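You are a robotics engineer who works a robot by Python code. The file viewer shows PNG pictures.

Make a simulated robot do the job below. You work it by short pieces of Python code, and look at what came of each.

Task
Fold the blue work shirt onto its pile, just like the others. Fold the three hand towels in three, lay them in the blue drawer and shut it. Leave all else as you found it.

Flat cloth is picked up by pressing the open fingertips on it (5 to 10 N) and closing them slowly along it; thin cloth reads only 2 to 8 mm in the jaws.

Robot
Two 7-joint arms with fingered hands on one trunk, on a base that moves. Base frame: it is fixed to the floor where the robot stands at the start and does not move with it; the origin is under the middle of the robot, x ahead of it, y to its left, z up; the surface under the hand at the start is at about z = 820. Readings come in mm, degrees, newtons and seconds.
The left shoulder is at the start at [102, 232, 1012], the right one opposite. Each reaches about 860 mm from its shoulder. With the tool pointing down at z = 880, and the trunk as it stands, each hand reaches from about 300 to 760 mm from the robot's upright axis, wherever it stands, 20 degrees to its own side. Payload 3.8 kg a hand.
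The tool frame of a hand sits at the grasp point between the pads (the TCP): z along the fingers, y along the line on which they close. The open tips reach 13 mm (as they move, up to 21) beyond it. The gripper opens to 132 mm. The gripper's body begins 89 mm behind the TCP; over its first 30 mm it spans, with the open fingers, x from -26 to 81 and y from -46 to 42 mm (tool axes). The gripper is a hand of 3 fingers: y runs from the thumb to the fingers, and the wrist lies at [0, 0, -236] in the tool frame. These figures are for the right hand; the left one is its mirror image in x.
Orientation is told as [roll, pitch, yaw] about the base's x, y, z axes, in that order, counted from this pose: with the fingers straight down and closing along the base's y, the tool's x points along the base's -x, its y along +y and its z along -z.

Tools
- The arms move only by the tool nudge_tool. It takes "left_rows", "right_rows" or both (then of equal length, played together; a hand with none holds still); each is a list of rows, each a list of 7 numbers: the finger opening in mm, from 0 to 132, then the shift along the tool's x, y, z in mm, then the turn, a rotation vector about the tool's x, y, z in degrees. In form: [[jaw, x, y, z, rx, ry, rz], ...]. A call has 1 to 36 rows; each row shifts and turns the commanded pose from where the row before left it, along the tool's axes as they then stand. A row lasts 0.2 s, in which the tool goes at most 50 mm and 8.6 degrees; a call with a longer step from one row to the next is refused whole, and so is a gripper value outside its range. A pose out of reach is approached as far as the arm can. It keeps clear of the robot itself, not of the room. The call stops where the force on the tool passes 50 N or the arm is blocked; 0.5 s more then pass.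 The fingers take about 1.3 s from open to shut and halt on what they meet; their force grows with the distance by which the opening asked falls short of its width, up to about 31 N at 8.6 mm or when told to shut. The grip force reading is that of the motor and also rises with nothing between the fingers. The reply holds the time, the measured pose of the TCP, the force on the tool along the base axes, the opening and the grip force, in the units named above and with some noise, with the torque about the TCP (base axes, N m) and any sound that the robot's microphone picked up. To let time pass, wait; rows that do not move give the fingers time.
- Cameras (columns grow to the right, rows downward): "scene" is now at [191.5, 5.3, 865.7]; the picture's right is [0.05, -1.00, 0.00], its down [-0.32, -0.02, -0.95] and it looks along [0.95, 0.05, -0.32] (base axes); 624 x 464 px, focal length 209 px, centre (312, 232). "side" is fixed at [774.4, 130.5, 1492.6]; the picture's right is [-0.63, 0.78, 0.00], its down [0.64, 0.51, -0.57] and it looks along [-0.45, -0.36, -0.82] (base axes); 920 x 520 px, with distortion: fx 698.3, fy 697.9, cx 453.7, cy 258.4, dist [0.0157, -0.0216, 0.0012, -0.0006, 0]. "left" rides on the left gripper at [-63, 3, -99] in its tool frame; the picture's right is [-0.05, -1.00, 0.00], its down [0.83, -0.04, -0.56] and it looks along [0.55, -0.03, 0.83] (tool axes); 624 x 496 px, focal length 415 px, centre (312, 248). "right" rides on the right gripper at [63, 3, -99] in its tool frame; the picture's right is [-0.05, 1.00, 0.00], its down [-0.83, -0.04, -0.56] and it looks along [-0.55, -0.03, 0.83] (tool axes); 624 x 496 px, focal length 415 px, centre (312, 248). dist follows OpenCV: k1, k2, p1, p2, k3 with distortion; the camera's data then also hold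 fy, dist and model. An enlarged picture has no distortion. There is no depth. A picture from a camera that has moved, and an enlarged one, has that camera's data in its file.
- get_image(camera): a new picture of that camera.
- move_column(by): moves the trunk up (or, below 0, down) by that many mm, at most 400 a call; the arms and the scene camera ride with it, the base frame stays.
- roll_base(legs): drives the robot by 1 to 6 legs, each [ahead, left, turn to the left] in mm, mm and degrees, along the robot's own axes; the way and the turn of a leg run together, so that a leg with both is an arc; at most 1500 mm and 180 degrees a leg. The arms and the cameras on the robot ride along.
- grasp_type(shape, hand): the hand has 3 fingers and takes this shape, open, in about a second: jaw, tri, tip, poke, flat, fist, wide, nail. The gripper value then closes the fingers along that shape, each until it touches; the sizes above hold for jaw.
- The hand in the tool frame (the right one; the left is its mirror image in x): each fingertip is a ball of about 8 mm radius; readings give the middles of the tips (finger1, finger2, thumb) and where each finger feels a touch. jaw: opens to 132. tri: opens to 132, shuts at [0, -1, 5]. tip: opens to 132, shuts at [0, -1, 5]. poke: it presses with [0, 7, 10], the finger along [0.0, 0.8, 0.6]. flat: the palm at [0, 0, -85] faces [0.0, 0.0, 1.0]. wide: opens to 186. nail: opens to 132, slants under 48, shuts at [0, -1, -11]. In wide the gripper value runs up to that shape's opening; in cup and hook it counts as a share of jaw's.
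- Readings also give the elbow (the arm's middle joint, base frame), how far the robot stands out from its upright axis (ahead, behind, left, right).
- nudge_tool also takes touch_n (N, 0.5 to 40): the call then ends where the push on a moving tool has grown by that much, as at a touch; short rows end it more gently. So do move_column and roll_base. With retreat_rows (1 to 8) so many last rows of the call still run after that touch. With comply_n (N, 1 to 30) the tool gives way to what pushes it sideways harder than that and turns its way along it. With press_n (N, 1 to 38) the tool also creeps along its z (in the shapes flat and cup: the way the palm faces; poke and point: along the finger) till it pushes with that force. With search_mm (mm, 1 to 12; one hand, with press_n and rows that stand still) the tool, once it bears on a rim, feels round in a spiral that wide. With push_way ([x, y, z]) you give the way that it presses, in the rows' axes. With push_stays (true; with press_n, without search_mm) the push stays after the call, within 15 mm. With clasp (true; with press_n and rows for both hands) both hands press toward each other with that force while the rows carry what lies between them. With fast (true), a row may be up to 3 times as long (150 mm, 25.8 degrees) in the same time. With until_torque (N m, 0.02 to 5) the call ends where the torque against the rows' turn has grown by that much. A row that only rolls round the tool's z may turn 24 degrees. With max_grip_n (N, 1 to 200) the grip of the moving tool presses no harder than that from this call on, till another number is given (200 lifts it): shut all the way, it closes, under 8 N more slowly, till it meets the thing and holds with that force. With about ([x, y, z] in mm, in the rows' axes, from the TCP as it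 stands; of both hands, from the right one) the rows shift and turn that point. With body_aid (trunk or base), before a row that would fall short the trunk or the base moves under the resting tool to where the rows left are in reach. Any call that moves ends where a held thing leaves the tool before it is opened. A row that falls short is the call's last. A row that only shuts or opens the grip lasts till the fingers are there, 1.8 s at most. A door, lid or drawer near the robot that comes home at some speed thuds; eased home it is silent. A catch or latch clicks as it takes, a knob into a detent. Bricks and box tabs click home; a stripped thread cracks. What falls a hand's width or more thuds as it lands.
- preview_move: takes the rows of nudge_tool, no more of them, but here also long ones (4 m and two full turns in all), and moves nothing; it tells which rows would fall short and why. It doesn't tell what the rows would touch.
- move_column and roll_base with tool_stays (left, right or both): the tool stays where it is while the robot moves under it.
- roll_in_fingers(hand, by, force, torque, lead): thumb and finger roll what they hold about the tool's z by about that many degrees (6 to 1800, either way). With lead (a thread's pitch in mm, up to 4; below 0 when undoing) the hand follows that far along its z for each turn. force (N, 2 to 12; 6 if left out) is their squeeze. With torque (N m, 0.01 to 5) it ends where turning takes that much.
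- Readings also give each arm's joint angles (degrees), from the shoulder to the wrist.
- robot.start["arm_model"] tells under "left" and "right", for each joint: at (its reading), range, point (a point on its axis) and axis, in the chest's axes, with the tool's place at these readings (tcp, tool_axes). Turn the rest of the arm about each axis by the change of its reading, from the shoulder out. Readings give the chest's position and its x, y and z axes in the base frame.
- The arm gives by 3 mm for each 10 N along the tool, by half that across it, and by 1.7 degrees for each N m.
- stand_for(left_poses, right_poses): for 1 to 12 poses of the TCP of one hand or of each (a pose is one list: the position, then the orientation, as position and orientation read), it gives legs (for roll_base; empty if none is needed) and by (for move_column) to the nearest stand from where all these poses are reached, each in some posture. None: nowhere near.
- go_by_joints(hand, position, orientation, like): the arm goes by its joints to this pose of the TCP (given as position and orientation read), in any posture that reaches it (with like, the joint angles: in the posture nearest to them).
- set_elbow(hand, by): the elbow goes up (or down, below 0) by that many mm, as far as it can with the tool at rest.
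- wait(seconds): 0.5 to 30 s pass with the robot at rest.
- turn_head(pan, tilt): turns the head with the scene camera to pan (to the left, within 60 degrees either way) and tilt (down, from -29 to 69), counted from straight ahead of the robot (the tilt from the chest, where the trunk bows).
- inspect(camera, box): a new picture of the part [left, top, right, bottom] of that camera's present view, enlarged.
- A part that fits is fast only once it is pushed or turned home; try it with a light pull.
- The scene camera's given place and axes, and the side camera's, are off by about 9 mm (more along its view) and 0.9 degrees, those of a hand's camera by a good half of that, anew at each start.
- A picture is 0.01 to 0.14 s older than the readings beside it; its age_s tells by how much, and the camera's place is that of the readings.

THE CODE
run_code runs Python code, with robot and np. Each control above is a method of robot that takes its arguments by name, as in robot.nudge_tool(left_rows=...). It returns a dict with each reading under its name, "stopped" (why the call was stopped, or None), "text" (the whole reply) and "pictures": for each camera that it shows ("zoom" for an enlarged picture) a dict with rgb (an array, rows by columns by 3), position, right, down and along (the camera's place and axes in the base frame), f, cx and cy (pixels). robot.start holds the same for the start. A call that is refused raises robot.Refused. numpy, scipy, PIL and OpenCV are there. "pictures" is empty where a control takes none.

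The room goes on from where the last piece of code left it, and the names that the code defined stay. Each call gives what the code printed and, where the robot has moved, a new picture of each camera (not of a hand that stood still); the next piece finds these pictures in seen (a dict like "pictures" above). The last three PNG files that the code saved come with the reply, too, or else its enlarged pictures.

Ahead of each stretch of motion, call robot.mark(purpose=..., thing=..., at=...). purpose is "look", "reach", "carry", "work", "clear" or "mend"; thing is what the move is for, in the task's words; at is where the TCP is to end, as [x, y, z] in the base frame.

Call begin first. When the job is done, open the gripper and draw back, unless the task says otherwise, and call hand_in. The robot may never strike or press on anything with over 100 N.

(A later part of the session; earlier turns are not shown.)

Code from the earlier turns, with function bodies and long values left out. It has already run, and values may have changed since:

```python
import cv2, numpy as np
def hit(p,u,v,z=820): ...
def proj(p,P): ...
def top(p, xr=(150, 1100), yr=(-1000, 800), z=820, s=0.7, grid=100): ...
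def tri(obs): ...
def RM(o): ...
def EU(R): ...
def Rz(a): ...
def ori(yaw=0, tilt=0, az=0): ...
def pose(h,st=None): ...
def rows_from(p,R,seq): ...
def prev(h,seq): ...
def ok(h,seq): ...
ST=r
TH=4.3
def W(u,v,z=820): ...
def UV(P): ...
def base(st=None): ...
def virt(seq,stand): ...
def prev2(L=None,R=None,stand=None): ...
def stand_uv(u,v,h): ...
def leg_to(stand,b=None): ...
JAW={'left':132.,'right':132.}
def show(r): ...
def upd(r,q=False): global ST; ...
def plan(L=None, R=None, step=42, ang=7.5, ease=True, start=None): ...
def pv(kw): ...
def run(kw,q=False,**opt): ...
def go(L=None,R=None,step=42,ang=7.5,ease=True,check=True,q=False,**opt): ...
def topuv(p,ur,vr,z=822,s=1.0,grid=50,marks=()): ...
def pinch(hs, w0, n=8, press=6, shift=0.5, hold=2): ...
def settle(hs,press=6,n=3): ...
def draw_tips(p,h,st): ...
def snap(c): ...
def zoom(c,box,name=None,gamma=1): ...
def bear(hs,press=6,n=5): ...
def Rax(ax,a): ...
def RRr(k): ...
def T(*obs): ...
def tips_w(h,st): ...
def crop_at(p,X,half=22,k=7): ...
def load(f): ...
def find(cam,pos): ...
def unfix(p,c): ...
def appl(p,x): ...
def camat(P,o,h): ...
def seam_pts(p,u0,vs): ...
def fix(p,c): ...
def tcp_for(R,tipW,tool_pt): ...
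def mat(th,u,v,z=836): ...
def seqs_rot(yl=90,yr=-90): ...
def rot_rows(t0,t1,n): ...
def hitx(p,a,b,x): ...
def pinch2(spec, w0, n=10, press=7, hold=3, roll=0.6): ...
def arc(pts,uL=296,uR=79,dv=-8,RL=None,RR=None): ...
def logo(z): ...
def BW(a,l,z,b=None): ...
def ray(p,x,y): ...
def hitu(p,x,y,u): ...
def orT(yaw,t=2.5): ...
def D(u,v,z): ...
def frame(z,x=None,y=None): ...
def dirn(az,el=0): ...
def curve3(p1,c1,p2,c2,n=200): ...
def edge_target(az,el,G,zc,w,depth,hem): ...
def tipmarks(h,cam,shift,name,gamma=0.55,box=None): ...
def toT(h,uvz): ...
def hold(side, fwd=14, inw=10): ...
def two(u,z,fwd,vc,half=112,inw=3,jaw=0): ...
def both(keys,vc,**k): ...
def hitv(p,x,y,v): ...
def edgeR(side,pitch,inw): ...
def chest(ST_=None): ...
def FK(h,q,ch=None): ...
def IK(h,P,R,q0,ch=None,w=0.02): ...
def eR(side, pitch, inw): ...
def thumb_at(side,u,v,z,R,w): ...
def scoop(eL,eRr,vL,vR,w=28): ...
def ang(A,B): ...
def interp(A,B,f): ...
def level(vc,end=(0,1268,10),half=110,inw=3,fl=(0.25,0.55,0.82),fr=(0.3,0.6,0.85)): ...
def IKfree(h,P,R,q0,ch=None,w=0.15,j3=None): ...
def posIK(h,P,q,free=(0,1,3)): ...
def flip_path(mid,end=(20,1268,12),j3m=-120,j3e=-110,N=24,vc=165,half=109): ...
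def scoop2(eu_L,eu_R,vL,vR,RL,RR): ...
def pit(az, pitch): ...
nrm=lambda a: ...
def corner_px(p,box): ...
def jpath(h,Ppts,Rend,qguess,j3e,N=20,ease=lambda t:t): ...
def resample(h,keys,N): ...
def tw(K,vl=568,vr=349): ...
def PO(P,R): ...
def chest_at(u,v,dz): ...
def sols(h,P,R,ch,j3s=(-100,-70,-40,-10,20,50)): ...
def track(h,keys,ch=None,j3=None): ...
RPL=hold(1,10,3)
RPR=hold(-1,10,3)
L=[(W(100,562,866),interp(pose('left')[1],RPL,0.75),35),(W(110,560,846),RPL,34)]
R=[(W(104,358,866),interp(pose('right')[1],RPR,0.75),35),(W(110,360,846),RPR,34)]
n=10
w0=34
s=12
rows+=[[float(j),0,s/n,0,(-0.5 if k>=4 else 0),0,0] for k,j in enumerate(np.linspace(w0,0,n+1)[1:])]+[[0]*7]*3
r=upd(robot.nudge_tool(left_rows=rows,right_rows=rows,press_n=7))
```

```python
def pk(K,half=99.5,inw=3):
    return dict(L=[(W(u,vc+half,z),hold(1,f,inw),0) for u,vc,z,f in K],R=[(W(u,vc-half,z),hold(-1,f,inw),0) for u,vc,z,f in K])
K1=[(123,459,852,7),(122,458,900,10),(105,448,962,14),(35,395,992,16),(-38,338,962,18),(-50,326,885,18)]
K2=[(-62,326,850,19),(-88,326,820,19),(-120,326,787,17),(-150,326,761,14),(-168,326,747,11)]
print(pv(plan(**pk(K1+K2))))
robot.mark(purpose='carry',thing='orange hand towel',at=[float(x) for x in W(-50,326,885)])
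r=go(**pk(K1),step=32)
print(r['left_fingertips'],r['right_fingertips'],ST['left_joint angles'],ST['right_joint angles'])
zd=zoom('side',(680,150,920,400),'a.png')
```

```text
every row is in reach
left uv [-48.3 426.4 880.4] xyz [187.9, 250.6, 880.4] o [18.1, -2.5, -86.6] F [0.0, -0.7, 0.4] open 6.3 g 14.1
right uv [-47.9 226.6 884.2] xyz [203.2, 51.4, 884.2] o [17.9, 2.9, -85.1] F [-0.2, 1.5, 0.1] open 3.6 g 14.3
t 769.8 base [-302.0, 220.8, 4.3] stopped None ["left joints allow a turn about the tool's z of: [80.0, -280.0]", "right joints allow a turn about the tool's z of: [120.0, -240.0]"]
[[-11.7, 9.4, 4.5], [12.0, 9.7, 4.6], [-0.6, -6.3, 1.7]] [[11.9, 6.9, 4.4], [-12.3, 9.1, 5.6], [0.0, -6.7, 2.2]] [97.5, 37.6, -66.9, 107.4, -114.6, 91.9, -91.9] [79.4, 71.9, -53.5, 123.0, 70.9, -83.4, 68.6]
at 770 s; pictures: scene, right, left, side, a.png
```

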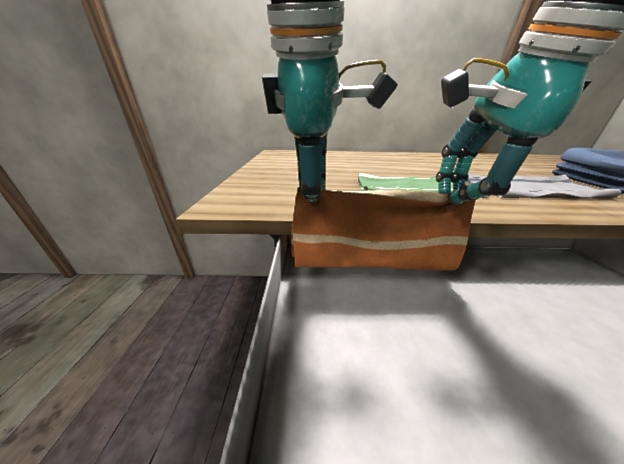

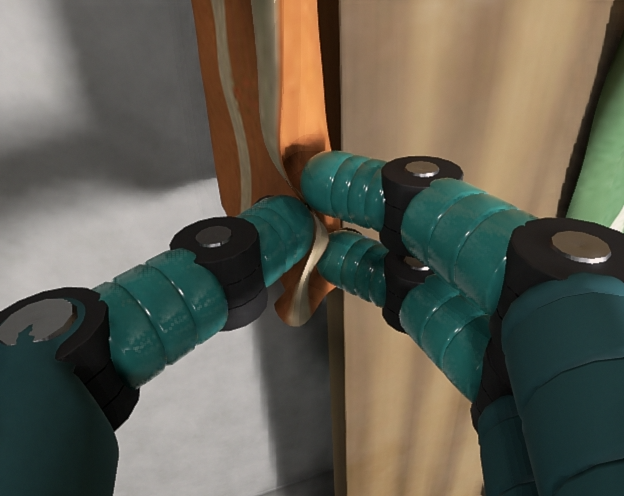

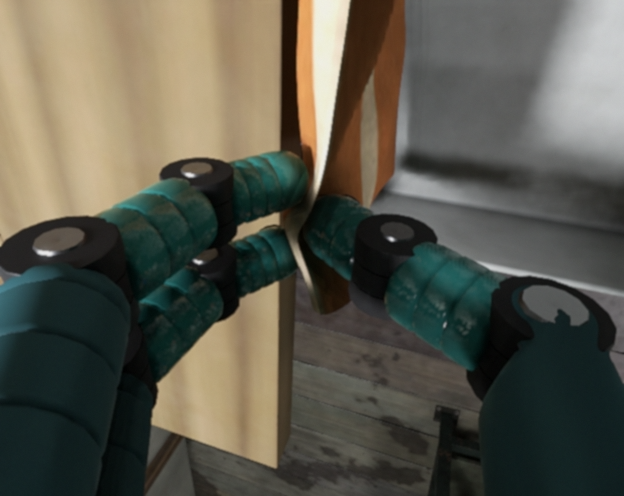

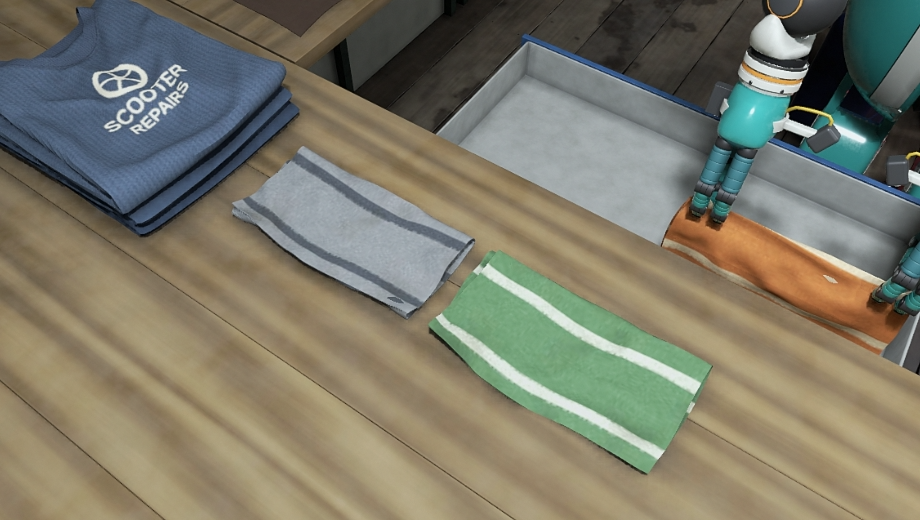

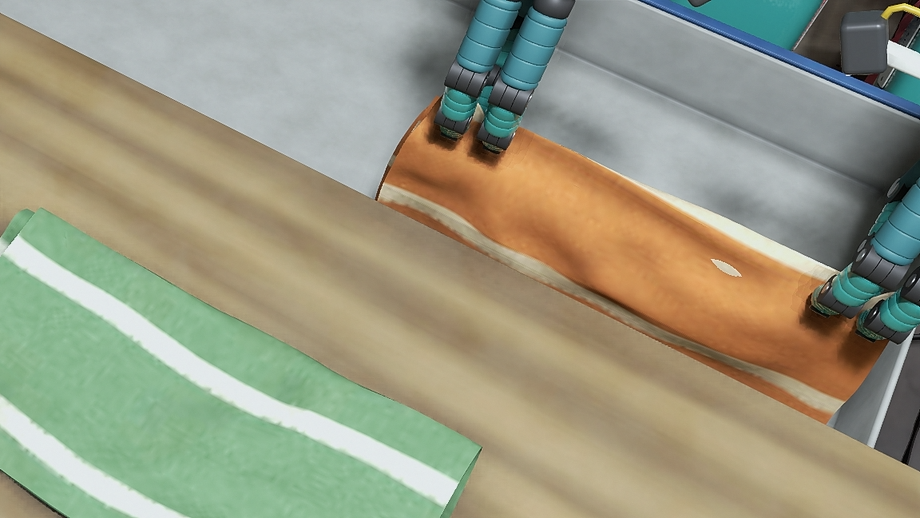

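```python
ps=snap('scene'); pl=snap('left'); pr=snap('right')
print('bottom L',T((ps,296,268),(pl,390,190)),'bottom R',T((ps,459,269),(pr,221,205)))
robot.mark(purpose='carry',thing='orange hand towel',at=[float(x) for x in W(-172,326,748)])
K2=[(-60,326,858,19),(-86,326,826,19),(-120,326,790,17),(-152,326,762,14),(-172,326,748,11)]
r=go(**pk(K2),step=20)
print(r['left_fingertips'],r['right_fingertips'],ST['left_joint angles'],ST['right_joint angles'])
zd=zoom('side',(660,130,920,380),'a.png')
```

```text
bottom L (array([-57.2, 460. , 753.3]), array([4., 4.])) bottom R (array([-61.1, 180.1, 746.9]), array([0.8, 0.8]))
left uv [-173.1  424.3  750.1] xyz [63.6, 239.1, 750.1] o [11.0, -3.2, -86.0] F [0.0, -1.6, -0.1] open 6.2 g 14.0
right uv [-172.6  226.2  746.3] xyz [78.9, 41.6, 746.3] o [11.4, 2.9, -84.8] F [-0.5, 2.2, -0.2] open 2.6 g 13.7
t 772.5 base [-302.0, 220.8, 4.3] stopped None ["left joints allow a turn about the tool's z of: [180.0, -280.0]", "right joints allow a turn about the tool's z of: [130.0, -290.0]"]
[[-11.7, 9.4, 4.5], [12.0, 9.7, 4.6], [0.7, -6.5, 0.9]] [[12.1, 5.6, 3.4], [-12.3, 9.1, 5.6], [0.1, -8.4, 3.0]] [83.6, 33.0, -77.9, 118.7, -126.4, 89.2, -76.9] [61.1, 71.4, -63.5, 135.7, 52.2, -77.0, 80.2]
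at 773 s; pictures: scene, right, left, side, a.png
```

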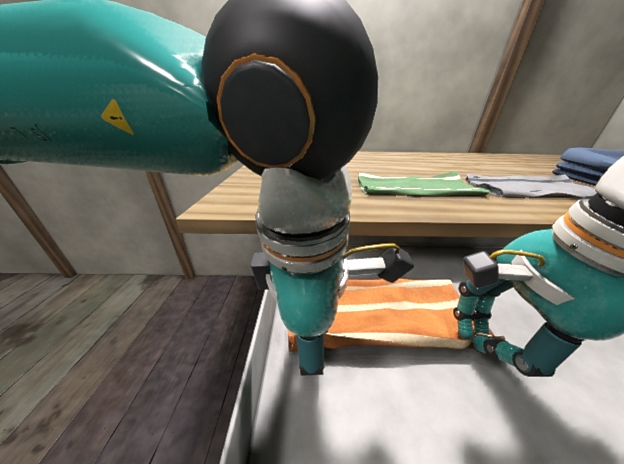

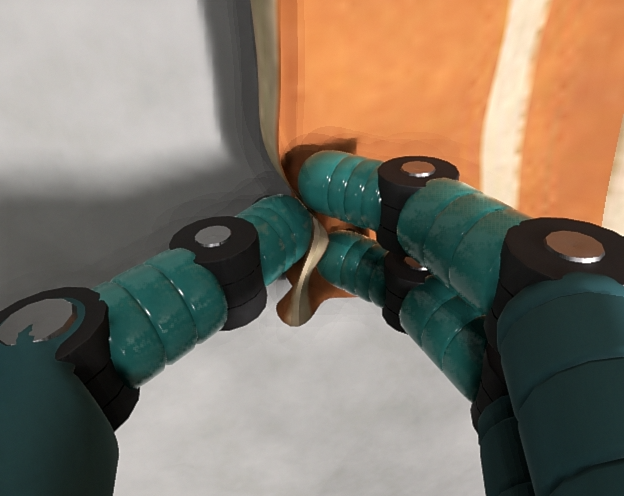

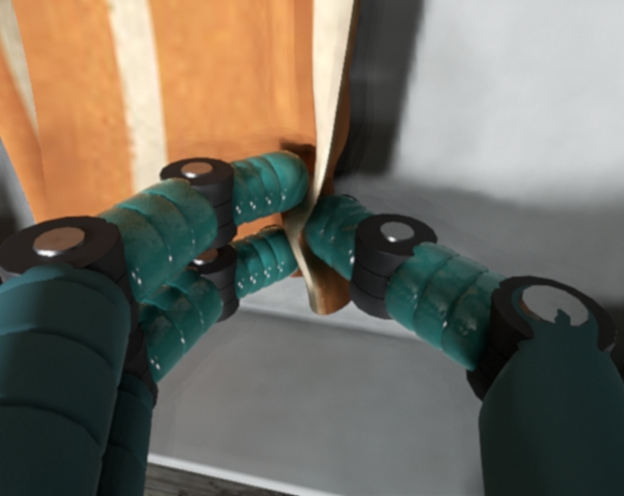

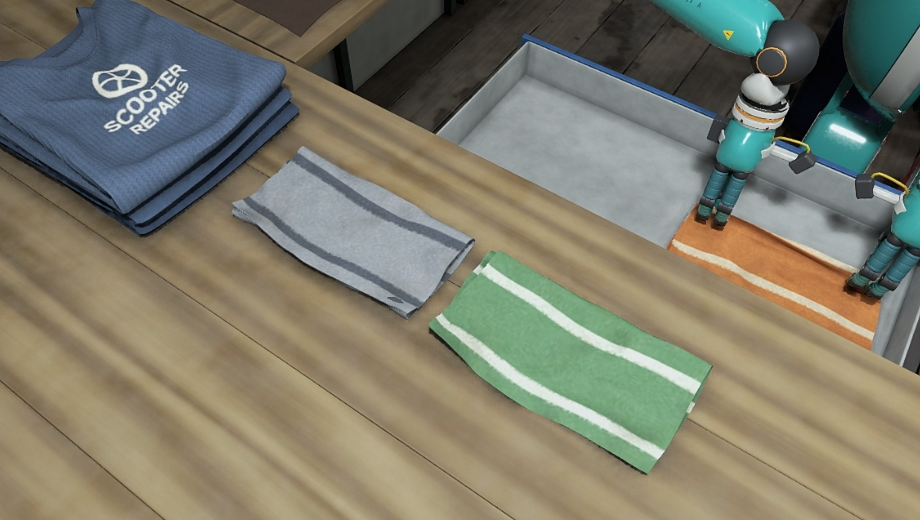

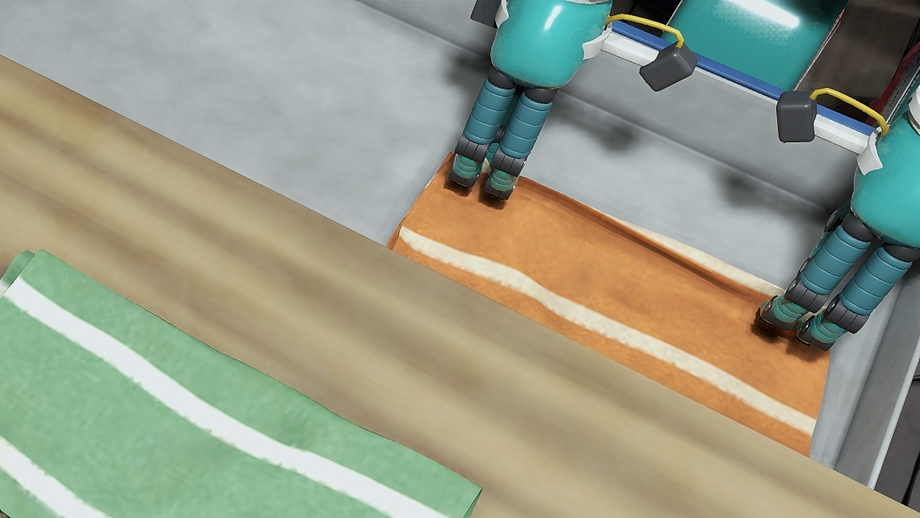

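```python
zs=zoom('scene',(320,250,500,370),'a.png',0.8)
ps=snap('scene')
topuv(ps,(-260,60),(120,500),730,2.2).save('b.png')
```

```text
at 773 s; pictures: a.png, b.png
```

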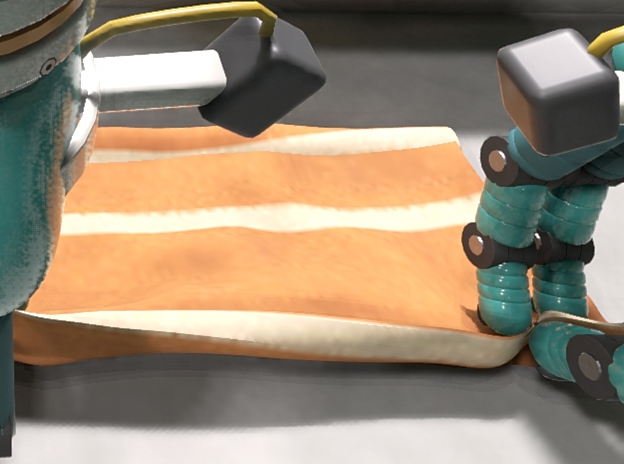

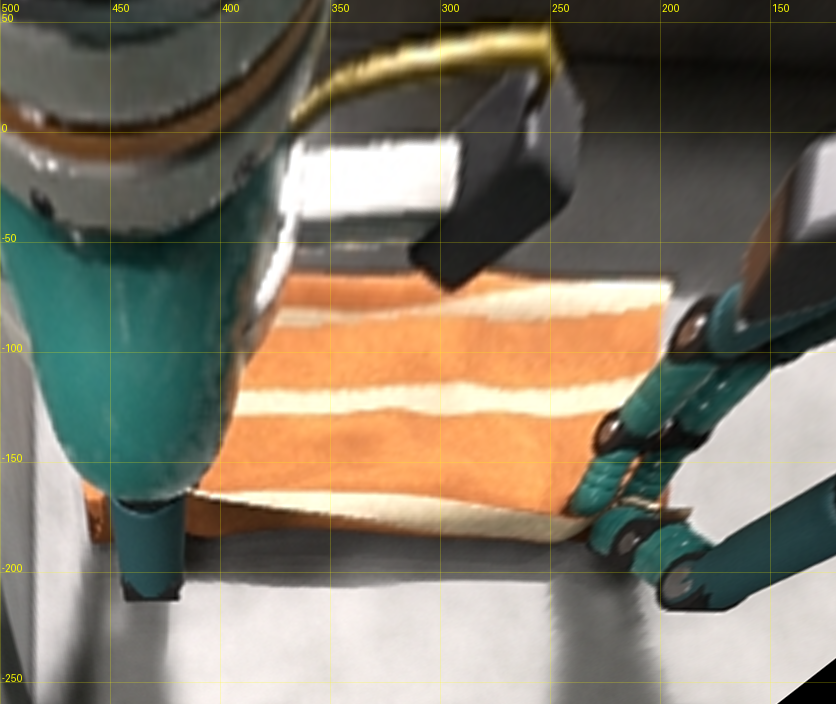

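```python
robot.mark(purpose='clear',thing='orange hand towel',at=[float(x) for x in W(-190,326,790)])
rows=[[14,0,-5,0,0,0,0],[28,0,-8,-1,0,0,0],[34,0,-7,-5,1,0,0],[34,0,-2,-14,2,0,0],[34,0,2,-18,2,0,0]]
print(pv(dict(left_rows=rows,right_rows=rows)))
r=run(dict(left_rows=rows,right_rows=rows))
print(ST['left_joint angles'],ST['right_joint angles'])
zd=zoom('side',(660,130,920,380),'a.png')
```

```text
every row is in reach
left uv [-198.4  429.   783.1] xyz [38.0, 241.9, 783.1] o [5.9, -3.2, -86.1] F [0.5, -0.8, 0.1] open 33.7 g 0.2
right uv [-198.5  222.7  779.5] xyz [53.4, 36.2, 779.5] o [6.3, 2.8, -85.0] F [-0.6, -0.4, -0.7] open 33.5 g 0.0
t 774.2 base [-302.0, 220.8, 4.3] stopped None ["left joints allow a turn about the tool's z of: [110.0, -260.0]", "right joints allow a turn about the tool's z of: [110.0, -260.0]"]
[84.2, 33.6, -73.1, 122.6, -118.3, 93.1, -76.1] [63.7, 74.4, -60.4, 140.0, 62.8, -80.4, 80.6]
at 774 s; pictures: scene, right, left, side, a.png
```

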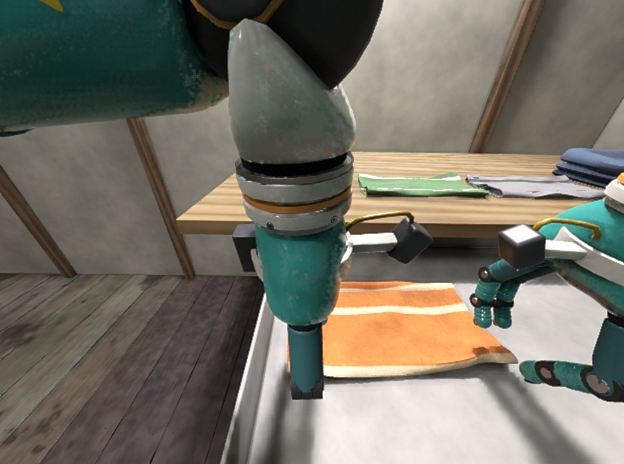

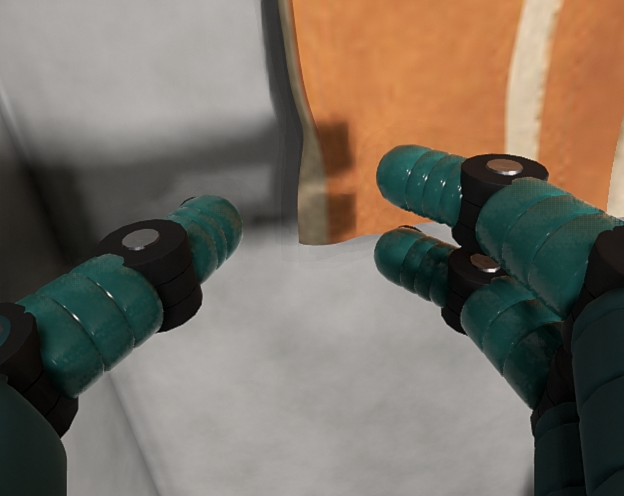

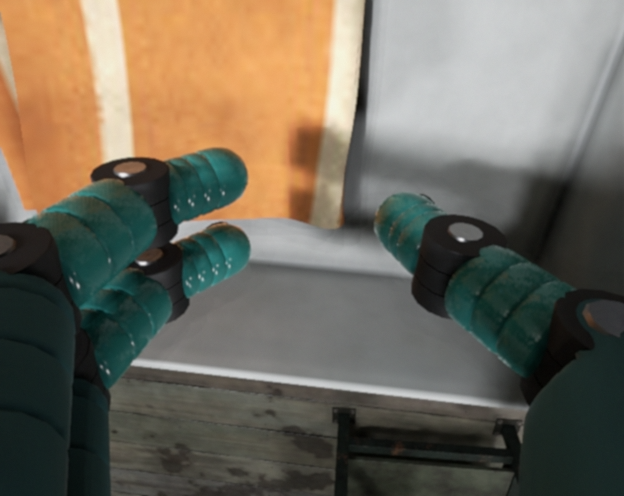

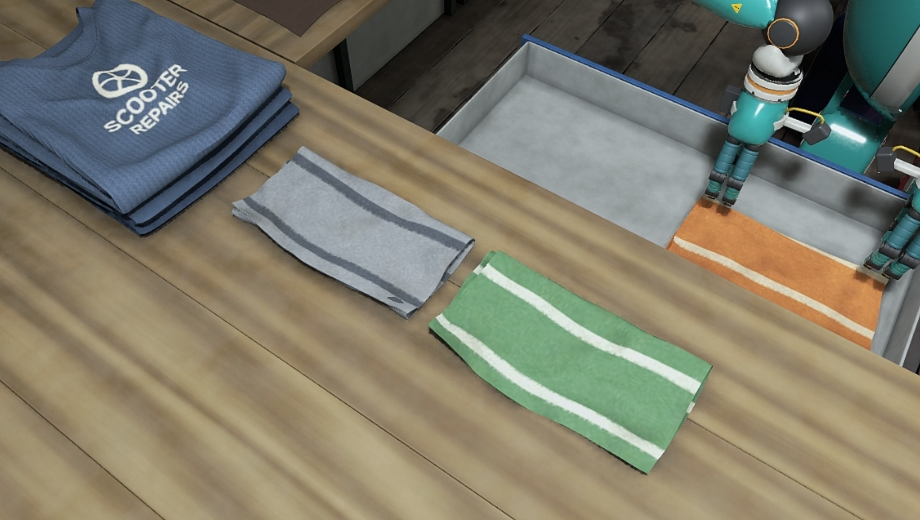

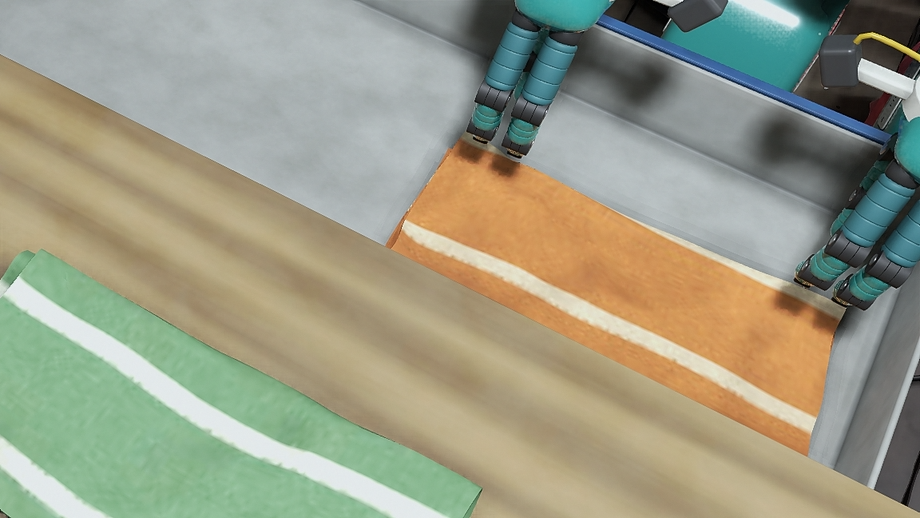

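```python
L=[(W(-150,438,845),hold(1,6,3),34),(W(-50,452,888),hold(1,6,3),34),(W(98,462,885),hold(1,5,3),34)]
R=[(W(-150,230,845),hold(-1,6,3),34),(W(-50,242,888),hold(-1,6,3),34),(W(98,250,885),hold(-1,5,3),34)]
robot.mark(purpose='reach',thing='green hand towel',at=[float(x) for x in W(98,62,885)])
r=go(L=L,R=R,q=True)
r=upd(robot.roll_base(legs=[leg_to(stand_uv(-540,245,TH))]))
print(UV(np.r_[base()[:2],0]))
ps=snap('scene'); topuv(ps,(-260,60),(120,500),730,2.2).save('b.png')
```

```text
left uv [ 97.7 274.8 885.9] xyz [344.8, 110.4, 885.9] o [5.2, -2.9, -86.1] F [1.1, 0.3, 0.1] open 33.7 g 0.1
right uv [ 96.2  63.5 884.5] xyz [359.2, -100.5, 884.5] o [4.9, 3.1, -85.1] F [-0.6, 0.1, 0.2] open 33.5 g 0.0
t 778.8 base [-286.1, 32.5, 4.3] stopped None []
[-537.3  244.5    0. ]
at 779 s; pictures: scene, right, left, side, b.png
```

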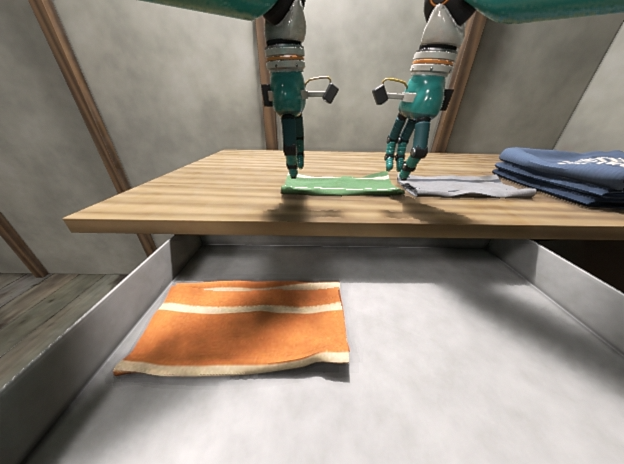

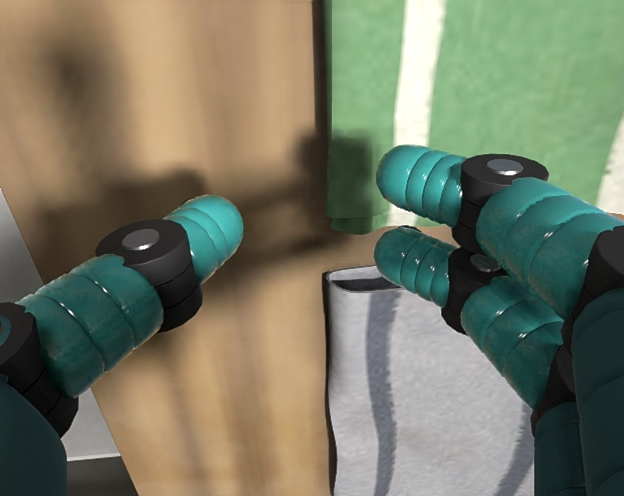

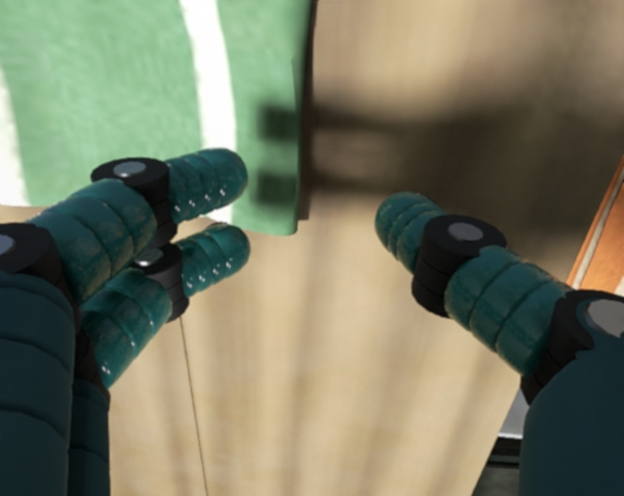

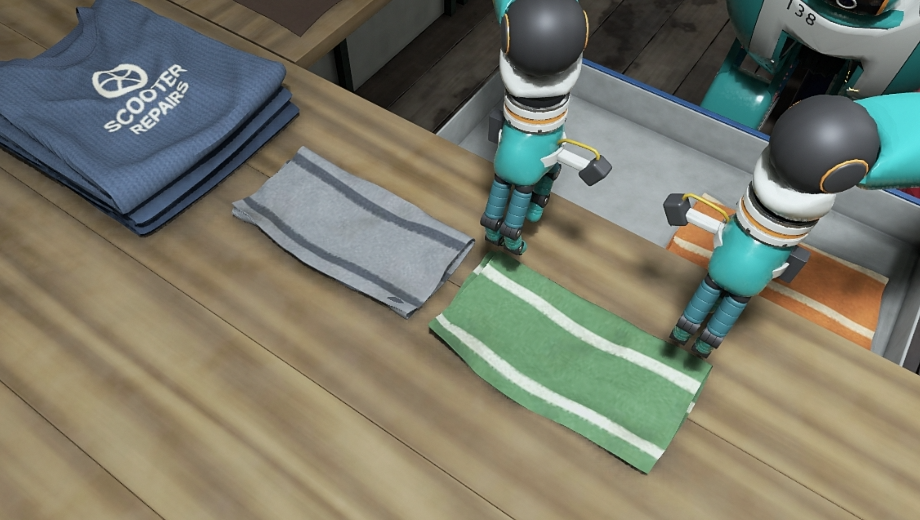

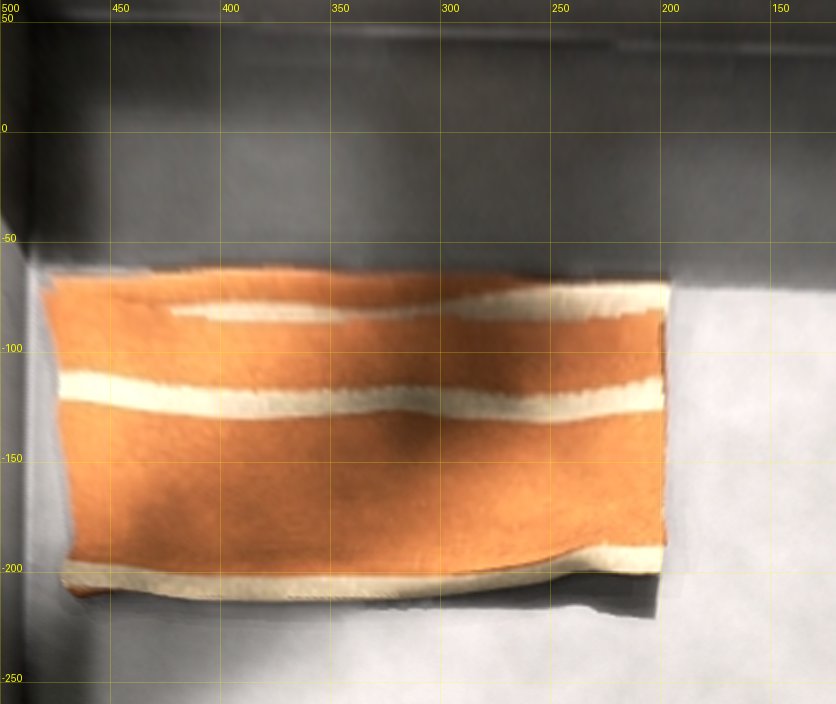

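```python
pl=snap('left'); pr=snap('right'); pd=snap('side')
for zz in (826,832):
    print(zz,'R',[UV(hit(pr,x,y,zz)).round() for x,y in ((329,226),(327,150),(326,80),(324,5))])
    print(zz,'L',[UV(hit(pl,x,y,zz)).round() for x,y in ((297,233),(299,150),(303,80),(311,5))])
zs=zoom('scene',(265,160,425,210),'a.png'); zd=zoom('side',(410,230,530,350),'b.png'); zd2=zoom('side',(620,340,740,480),'c.png')
```

```text
826 R [array([106.,  33., 826.]), array([106.,  65., 826.]), array([107.,  90., 826.]), array([107., 112., 826.])]
826 L [array([107., 308., 826.]), array([107., 271., 826.]), array([107., 245., 826.]), array([105., 222., 826.])]
832 R [array([106.,  36., 832.]), array([106.,  67., 832.]), array([106.,  91., 832.]), array([106., 112., 832.])]
832 L [array([107., 305., 832.]), array([107., 269., 832.]), array([106., 244., 832.]), array([104., 222., 832.])]
at 779 s; pictures: a.png, b.png, c.png
```

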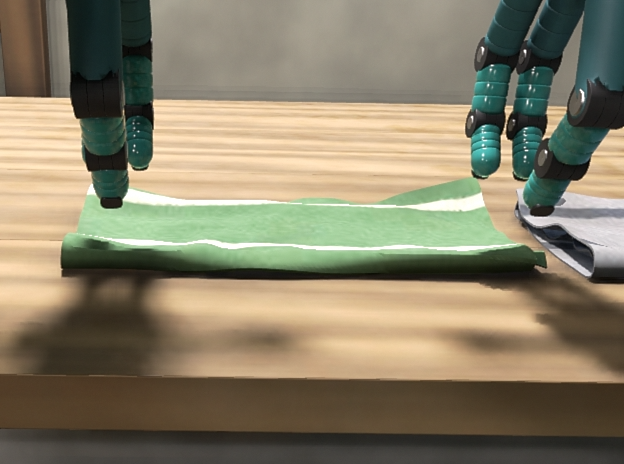

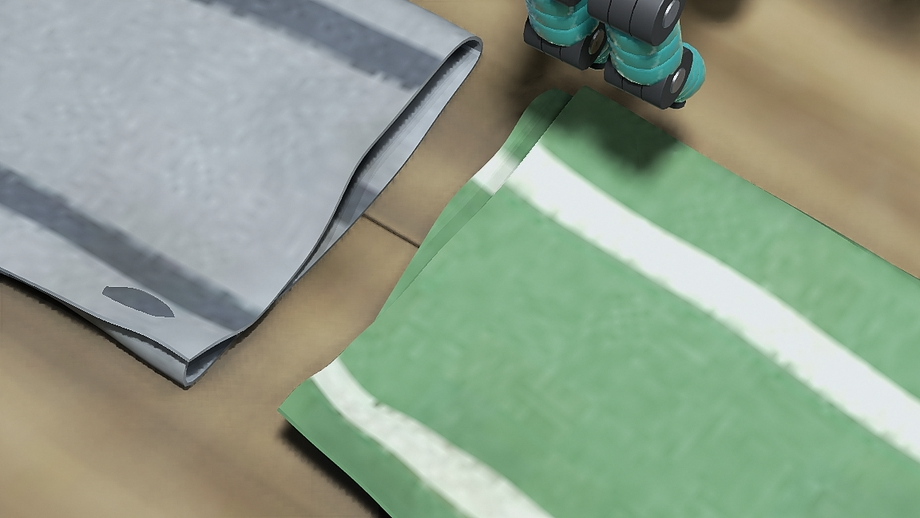

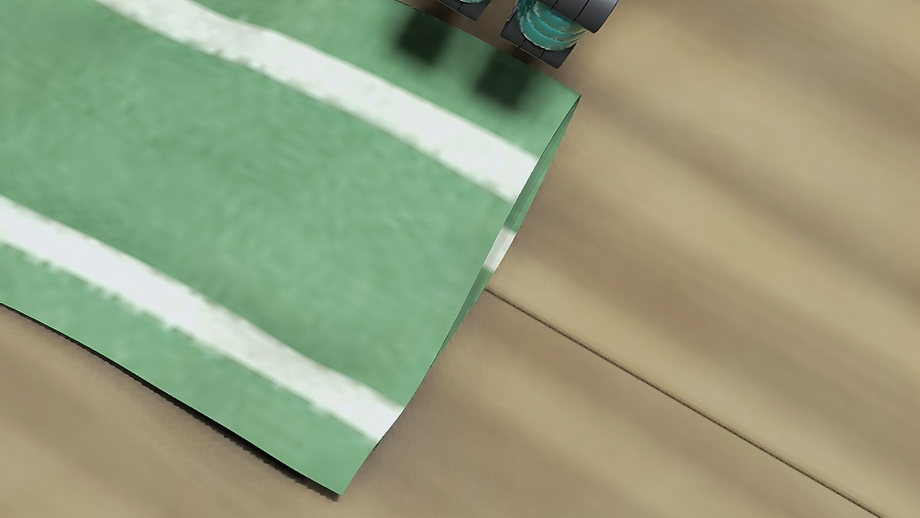

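```python
RPL=hold(1,3.2,2); RPR=hold(-1,3.2,2)
L=[(W(118,276,862),RPL,39),(W(123,276,841),RPL,40)]
R=[(W(116,67,862),RPR,35),(W(120,68,841),RPR,35)]
robot.mark(purpose='reach',thing='green hand towel',at=[float(x) for x in W(120,68,835)])
r=go(L=L,R=R,step=20,q=True)
r=bear(['left','right'],press=7,n=6)
for h in ('left','right'): print([UV(t) for t in tips_w(h,ST)],r.get(h+'_touch'),r[h+'_ft_torque'])
```

```text
left uv [121.5 274.6 836.9] xyz [368.6, 111.9, 836.9] o [3.1, -1.7, -86.0] F [0.1, 0.1, 6.6] open 39.8 g 0.0
right uv [120.7  67.  836.2] xyz [383.3, -95.1, 836.2] o [3.3, 2.1, -85.7] F [-0.2, -1.3, 7.0] open 35.0 g 0.2
t 781.2 base [-286.0, 32.1, 4.3] stopped None ["left joints allow a turn about the tool's z of: [20.0, -320.0]", "right joints allow a turn about the tool's z of: [140.0, -200.0]"]
[array([150. , 262.7, 833.2]), array([149.6, 286.4, 832.7]), array([ 92.8, 274.5, 831.8])] [None, None, [4.7, -31.5, 13.7]] [0.08, 0.12, 0.01]
[array([146.2,  79.2, 834. ]), array([145.7,  55.5, 831.8]), array([ 95.1,  67.4, 830.2])] [None, None, [-4.4, -29.0, 14.3]] [-0.07, 0.09, 0.01]
at 781 s; pictures: scene, right, left, side
```

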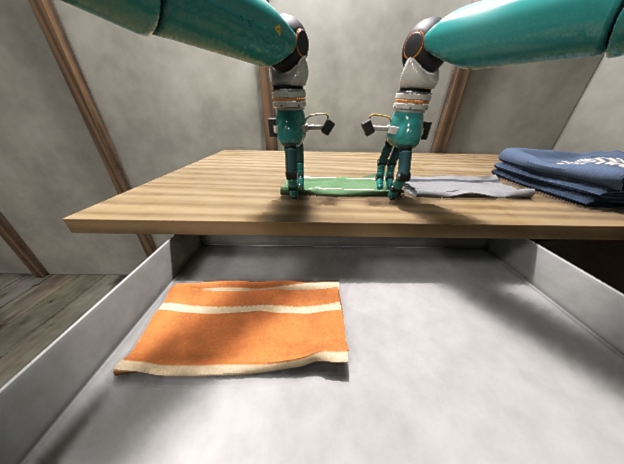

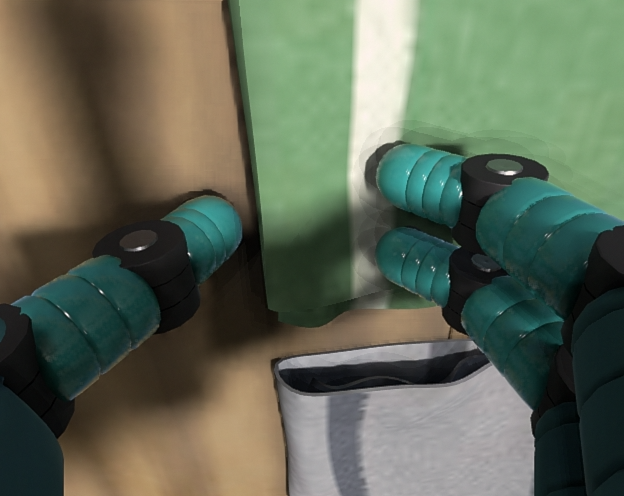

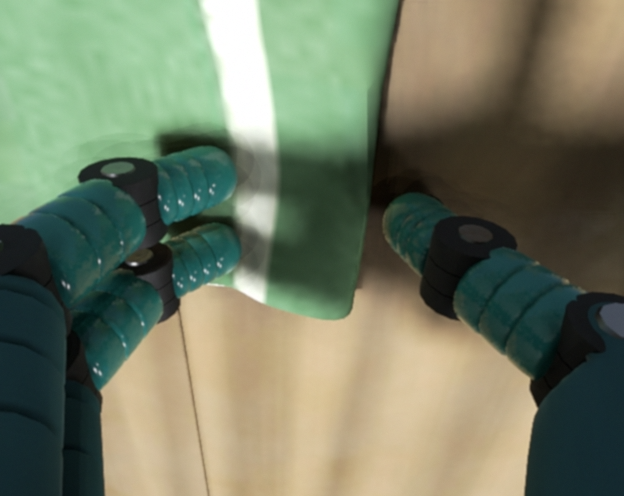

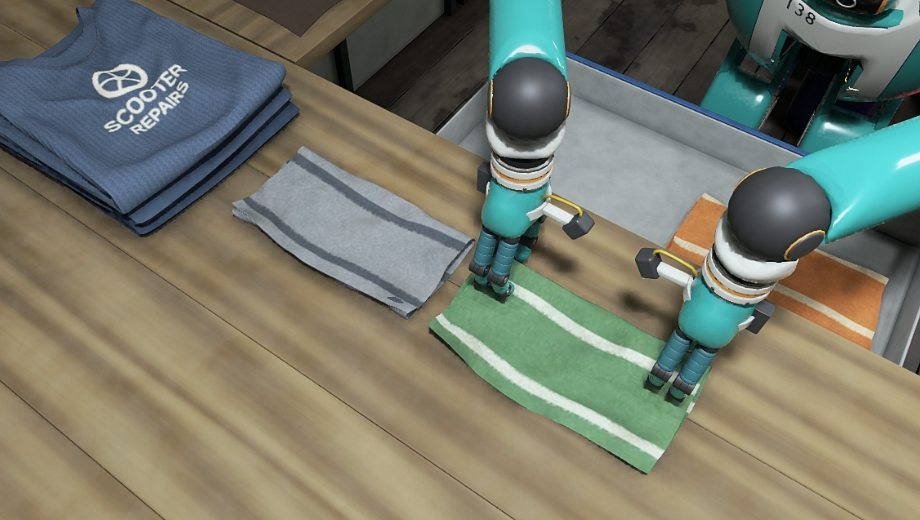

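```python
def edge_close(spec,n=10):
    kw={}
    for h,(w0,s) in spec.items():
        kw[h+'_rows']=[[float(j),0,s/n,0,(-0.5 if k>=4 else 0),0,0] for k,j in enumerate(np.linspace(w0,0,n+1)[1:])]+[[0]*7]*3
    r=upd(robot.nudge_tool(**kw,press_n=7))
    for h in spec: JAW[h]=0.; print([UV(t) for t in tips_w(h,ST)],r[h+'_fingertips'])
    return r
r=edge_close({'left':(40,17),'right':(35,13)})
zl=zoom('left',(170,110,450,340),'b.png'); zr=zoom('right',(170,110,450,340),'c.png'); zd=zoom('side',(410,230,740,480),'a.png')
```

```text
left uv [139.8 274.5 833.4] xyz [386.8, 113.2, 833.4] o [6.3, -1.9, -86.1] F [-2.3, -1.8, 6.3] open 14.3 g 13.9
right uv [132.9  68.6 834.3] xyz [395.4, -92.6, 834.3] o [6.3, 2.4, -85.2] F [-2.4, 0.4, 6.7] open 9.1 g 13.6
t 783.9 base [-286.0, 32.1, 4.3] stopped None ["left joints allow a turn about the tool's z of: [20.0, -320.0]", "right joints allow a turn about the tool's z of: [140.0, -200.0]"]
[array([148.9, 262.9, 832.6]), array([149.7, 286.9, 830.7]), array([129.7, 275. , 831.2])] [[-11.5, 9.0, 2.2], [12.6, 9.5, 3.3], [0.5, -10.3, 1.1]]
[array([141.5,  80.2, 832.9]), array([142.7,  56.9, 831.5]), array([124.7,  68.4, 831.5])] [[11.4, 8.4, 2.8], [-11.9, 9.4, 3.4], [-0.3, -8.5, 1.9]]
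at 784 s; pictures: scene, right, left, side, b.png, c.png, a.png
```

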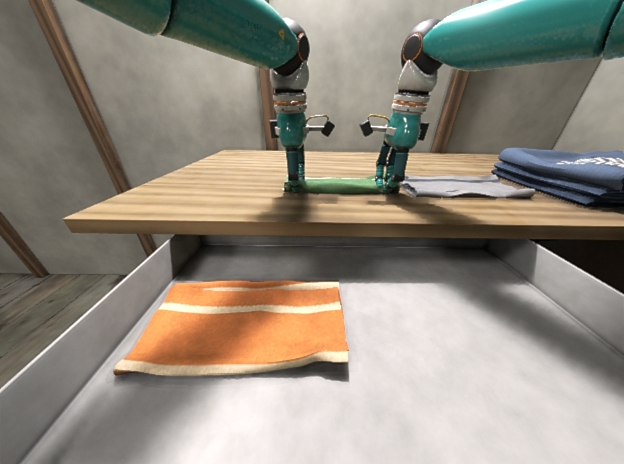

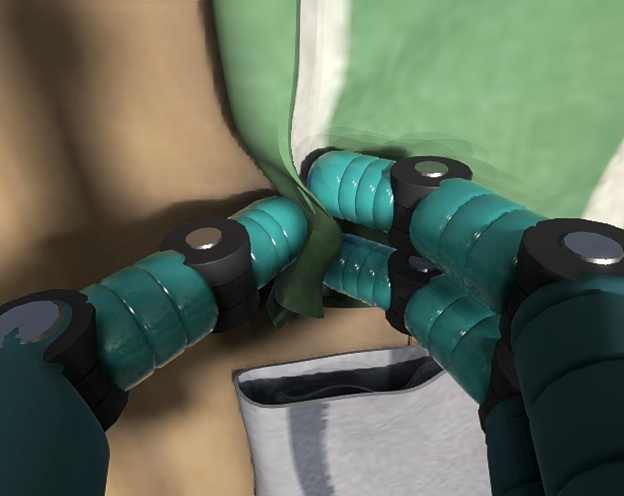

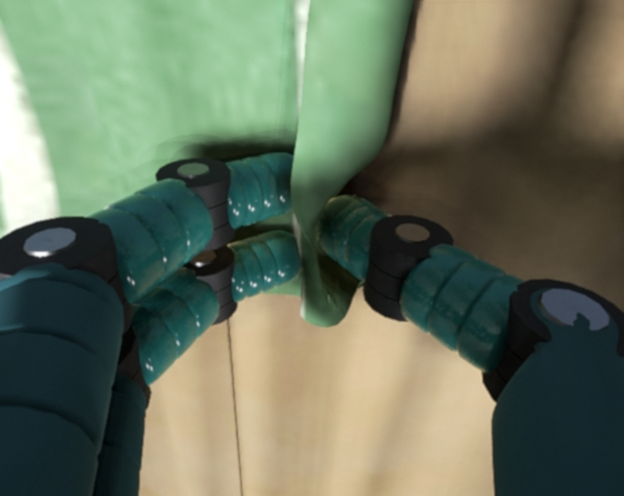

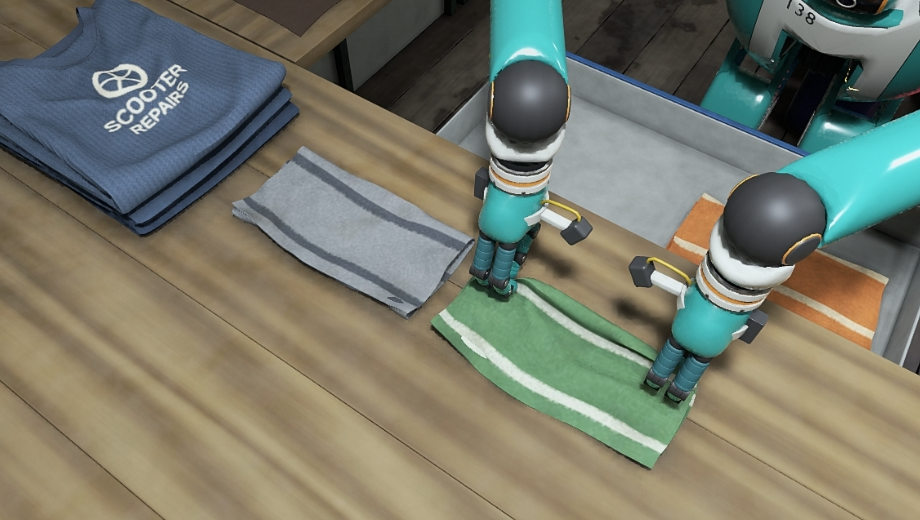

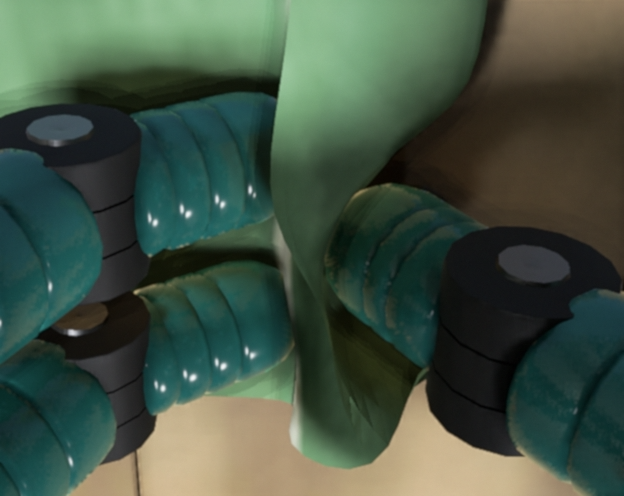

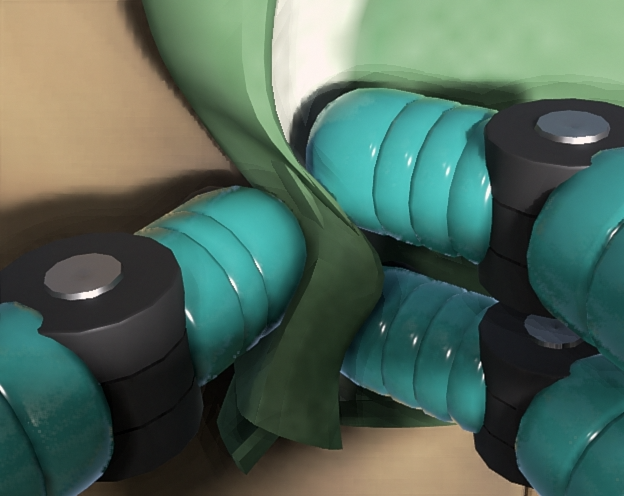

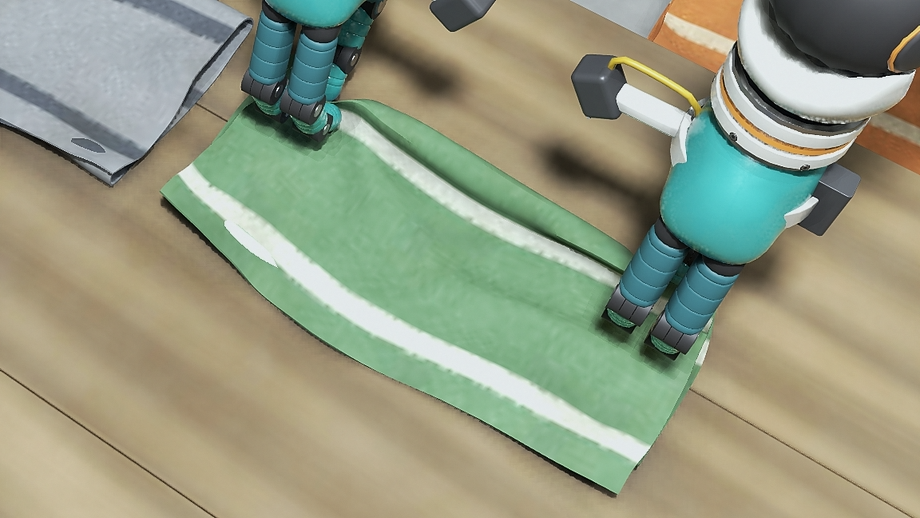

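```python
def pk(K,half=99.5,inw=3,dl=0):
    return dict(L=[(W(u+dl,vc+half,z),hold(1,f,inw),0) for u,vc,z,f in K],R=[(W(u,vc-half,z),hold(-1,f,inw),0) for u,vc,z,f in K])
K1=[(134,172,853,7),(133,173,900,10),(115,184,960,14),(40,245,990,16),(-42,315,965,18),(-58,329,900,18)]
K2=[(-68,329,868,19),(-94,329,836,19),(-128,329,801,17),(-160,329,773,14),(-180,329,759,11)]
print(pv(plan(**pk(K1+K2,103.5,2.5,6))))
robot.mark(purpose='carry',thing='green hand towel',at=[float(x) for x in W(-58,329,900)])
r=go(**pk(K1,103.5,2.5,6),step=32)
print(r['left_fingertips'],r['right_fingertips'],ST['left_joint angles'],ST['right_joint angles'])
zd=zoom('side',(680,150,920,400),'a.png'); zs=zoom('scene',(100,130,380,340),'b.png',0.8)
```

```text
every row is in reach
left uv [-53.9 430.9 895.4] xyz [181.9, 254.6, 895.4] o [18.0, -2.3, -86.2] F [0.9, -0.2, -0.7] open 10.2 g 13.8
right uv [-55.2 225.3 895.9] xyz [196.1, 49.5, 895.9] o [17.6, 1.8, -85.4] F [-0.9, -0.3, 0.9] open 8.2 g 13.3
t 787.3 base [-286.0, 32.1, 4.3] stopped None ["left joints allow a turn about the tool's z of: [60.0, -290.0]", "right joints allow a turn about the tool's z of: [90.0, -260.0]"]
[[-11.5, 9.0, 2.2], [11.9, 9.3, 3.8], [0.1, -9.0, 2.4]] [[12.4, 6.4, 3.4], [-12.2, 7.6, 3.1], [0.0, -7.5, 0.6]] [86.7, 71.2, -60.0, 123.7, -107.2, 83.1, -107.0] [95.3, 39.9, -62.8, 110.8, 66.3, -96.0, 87.2]
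at 788 s; pictures: scene, right, left, side, a.png, b.png
```

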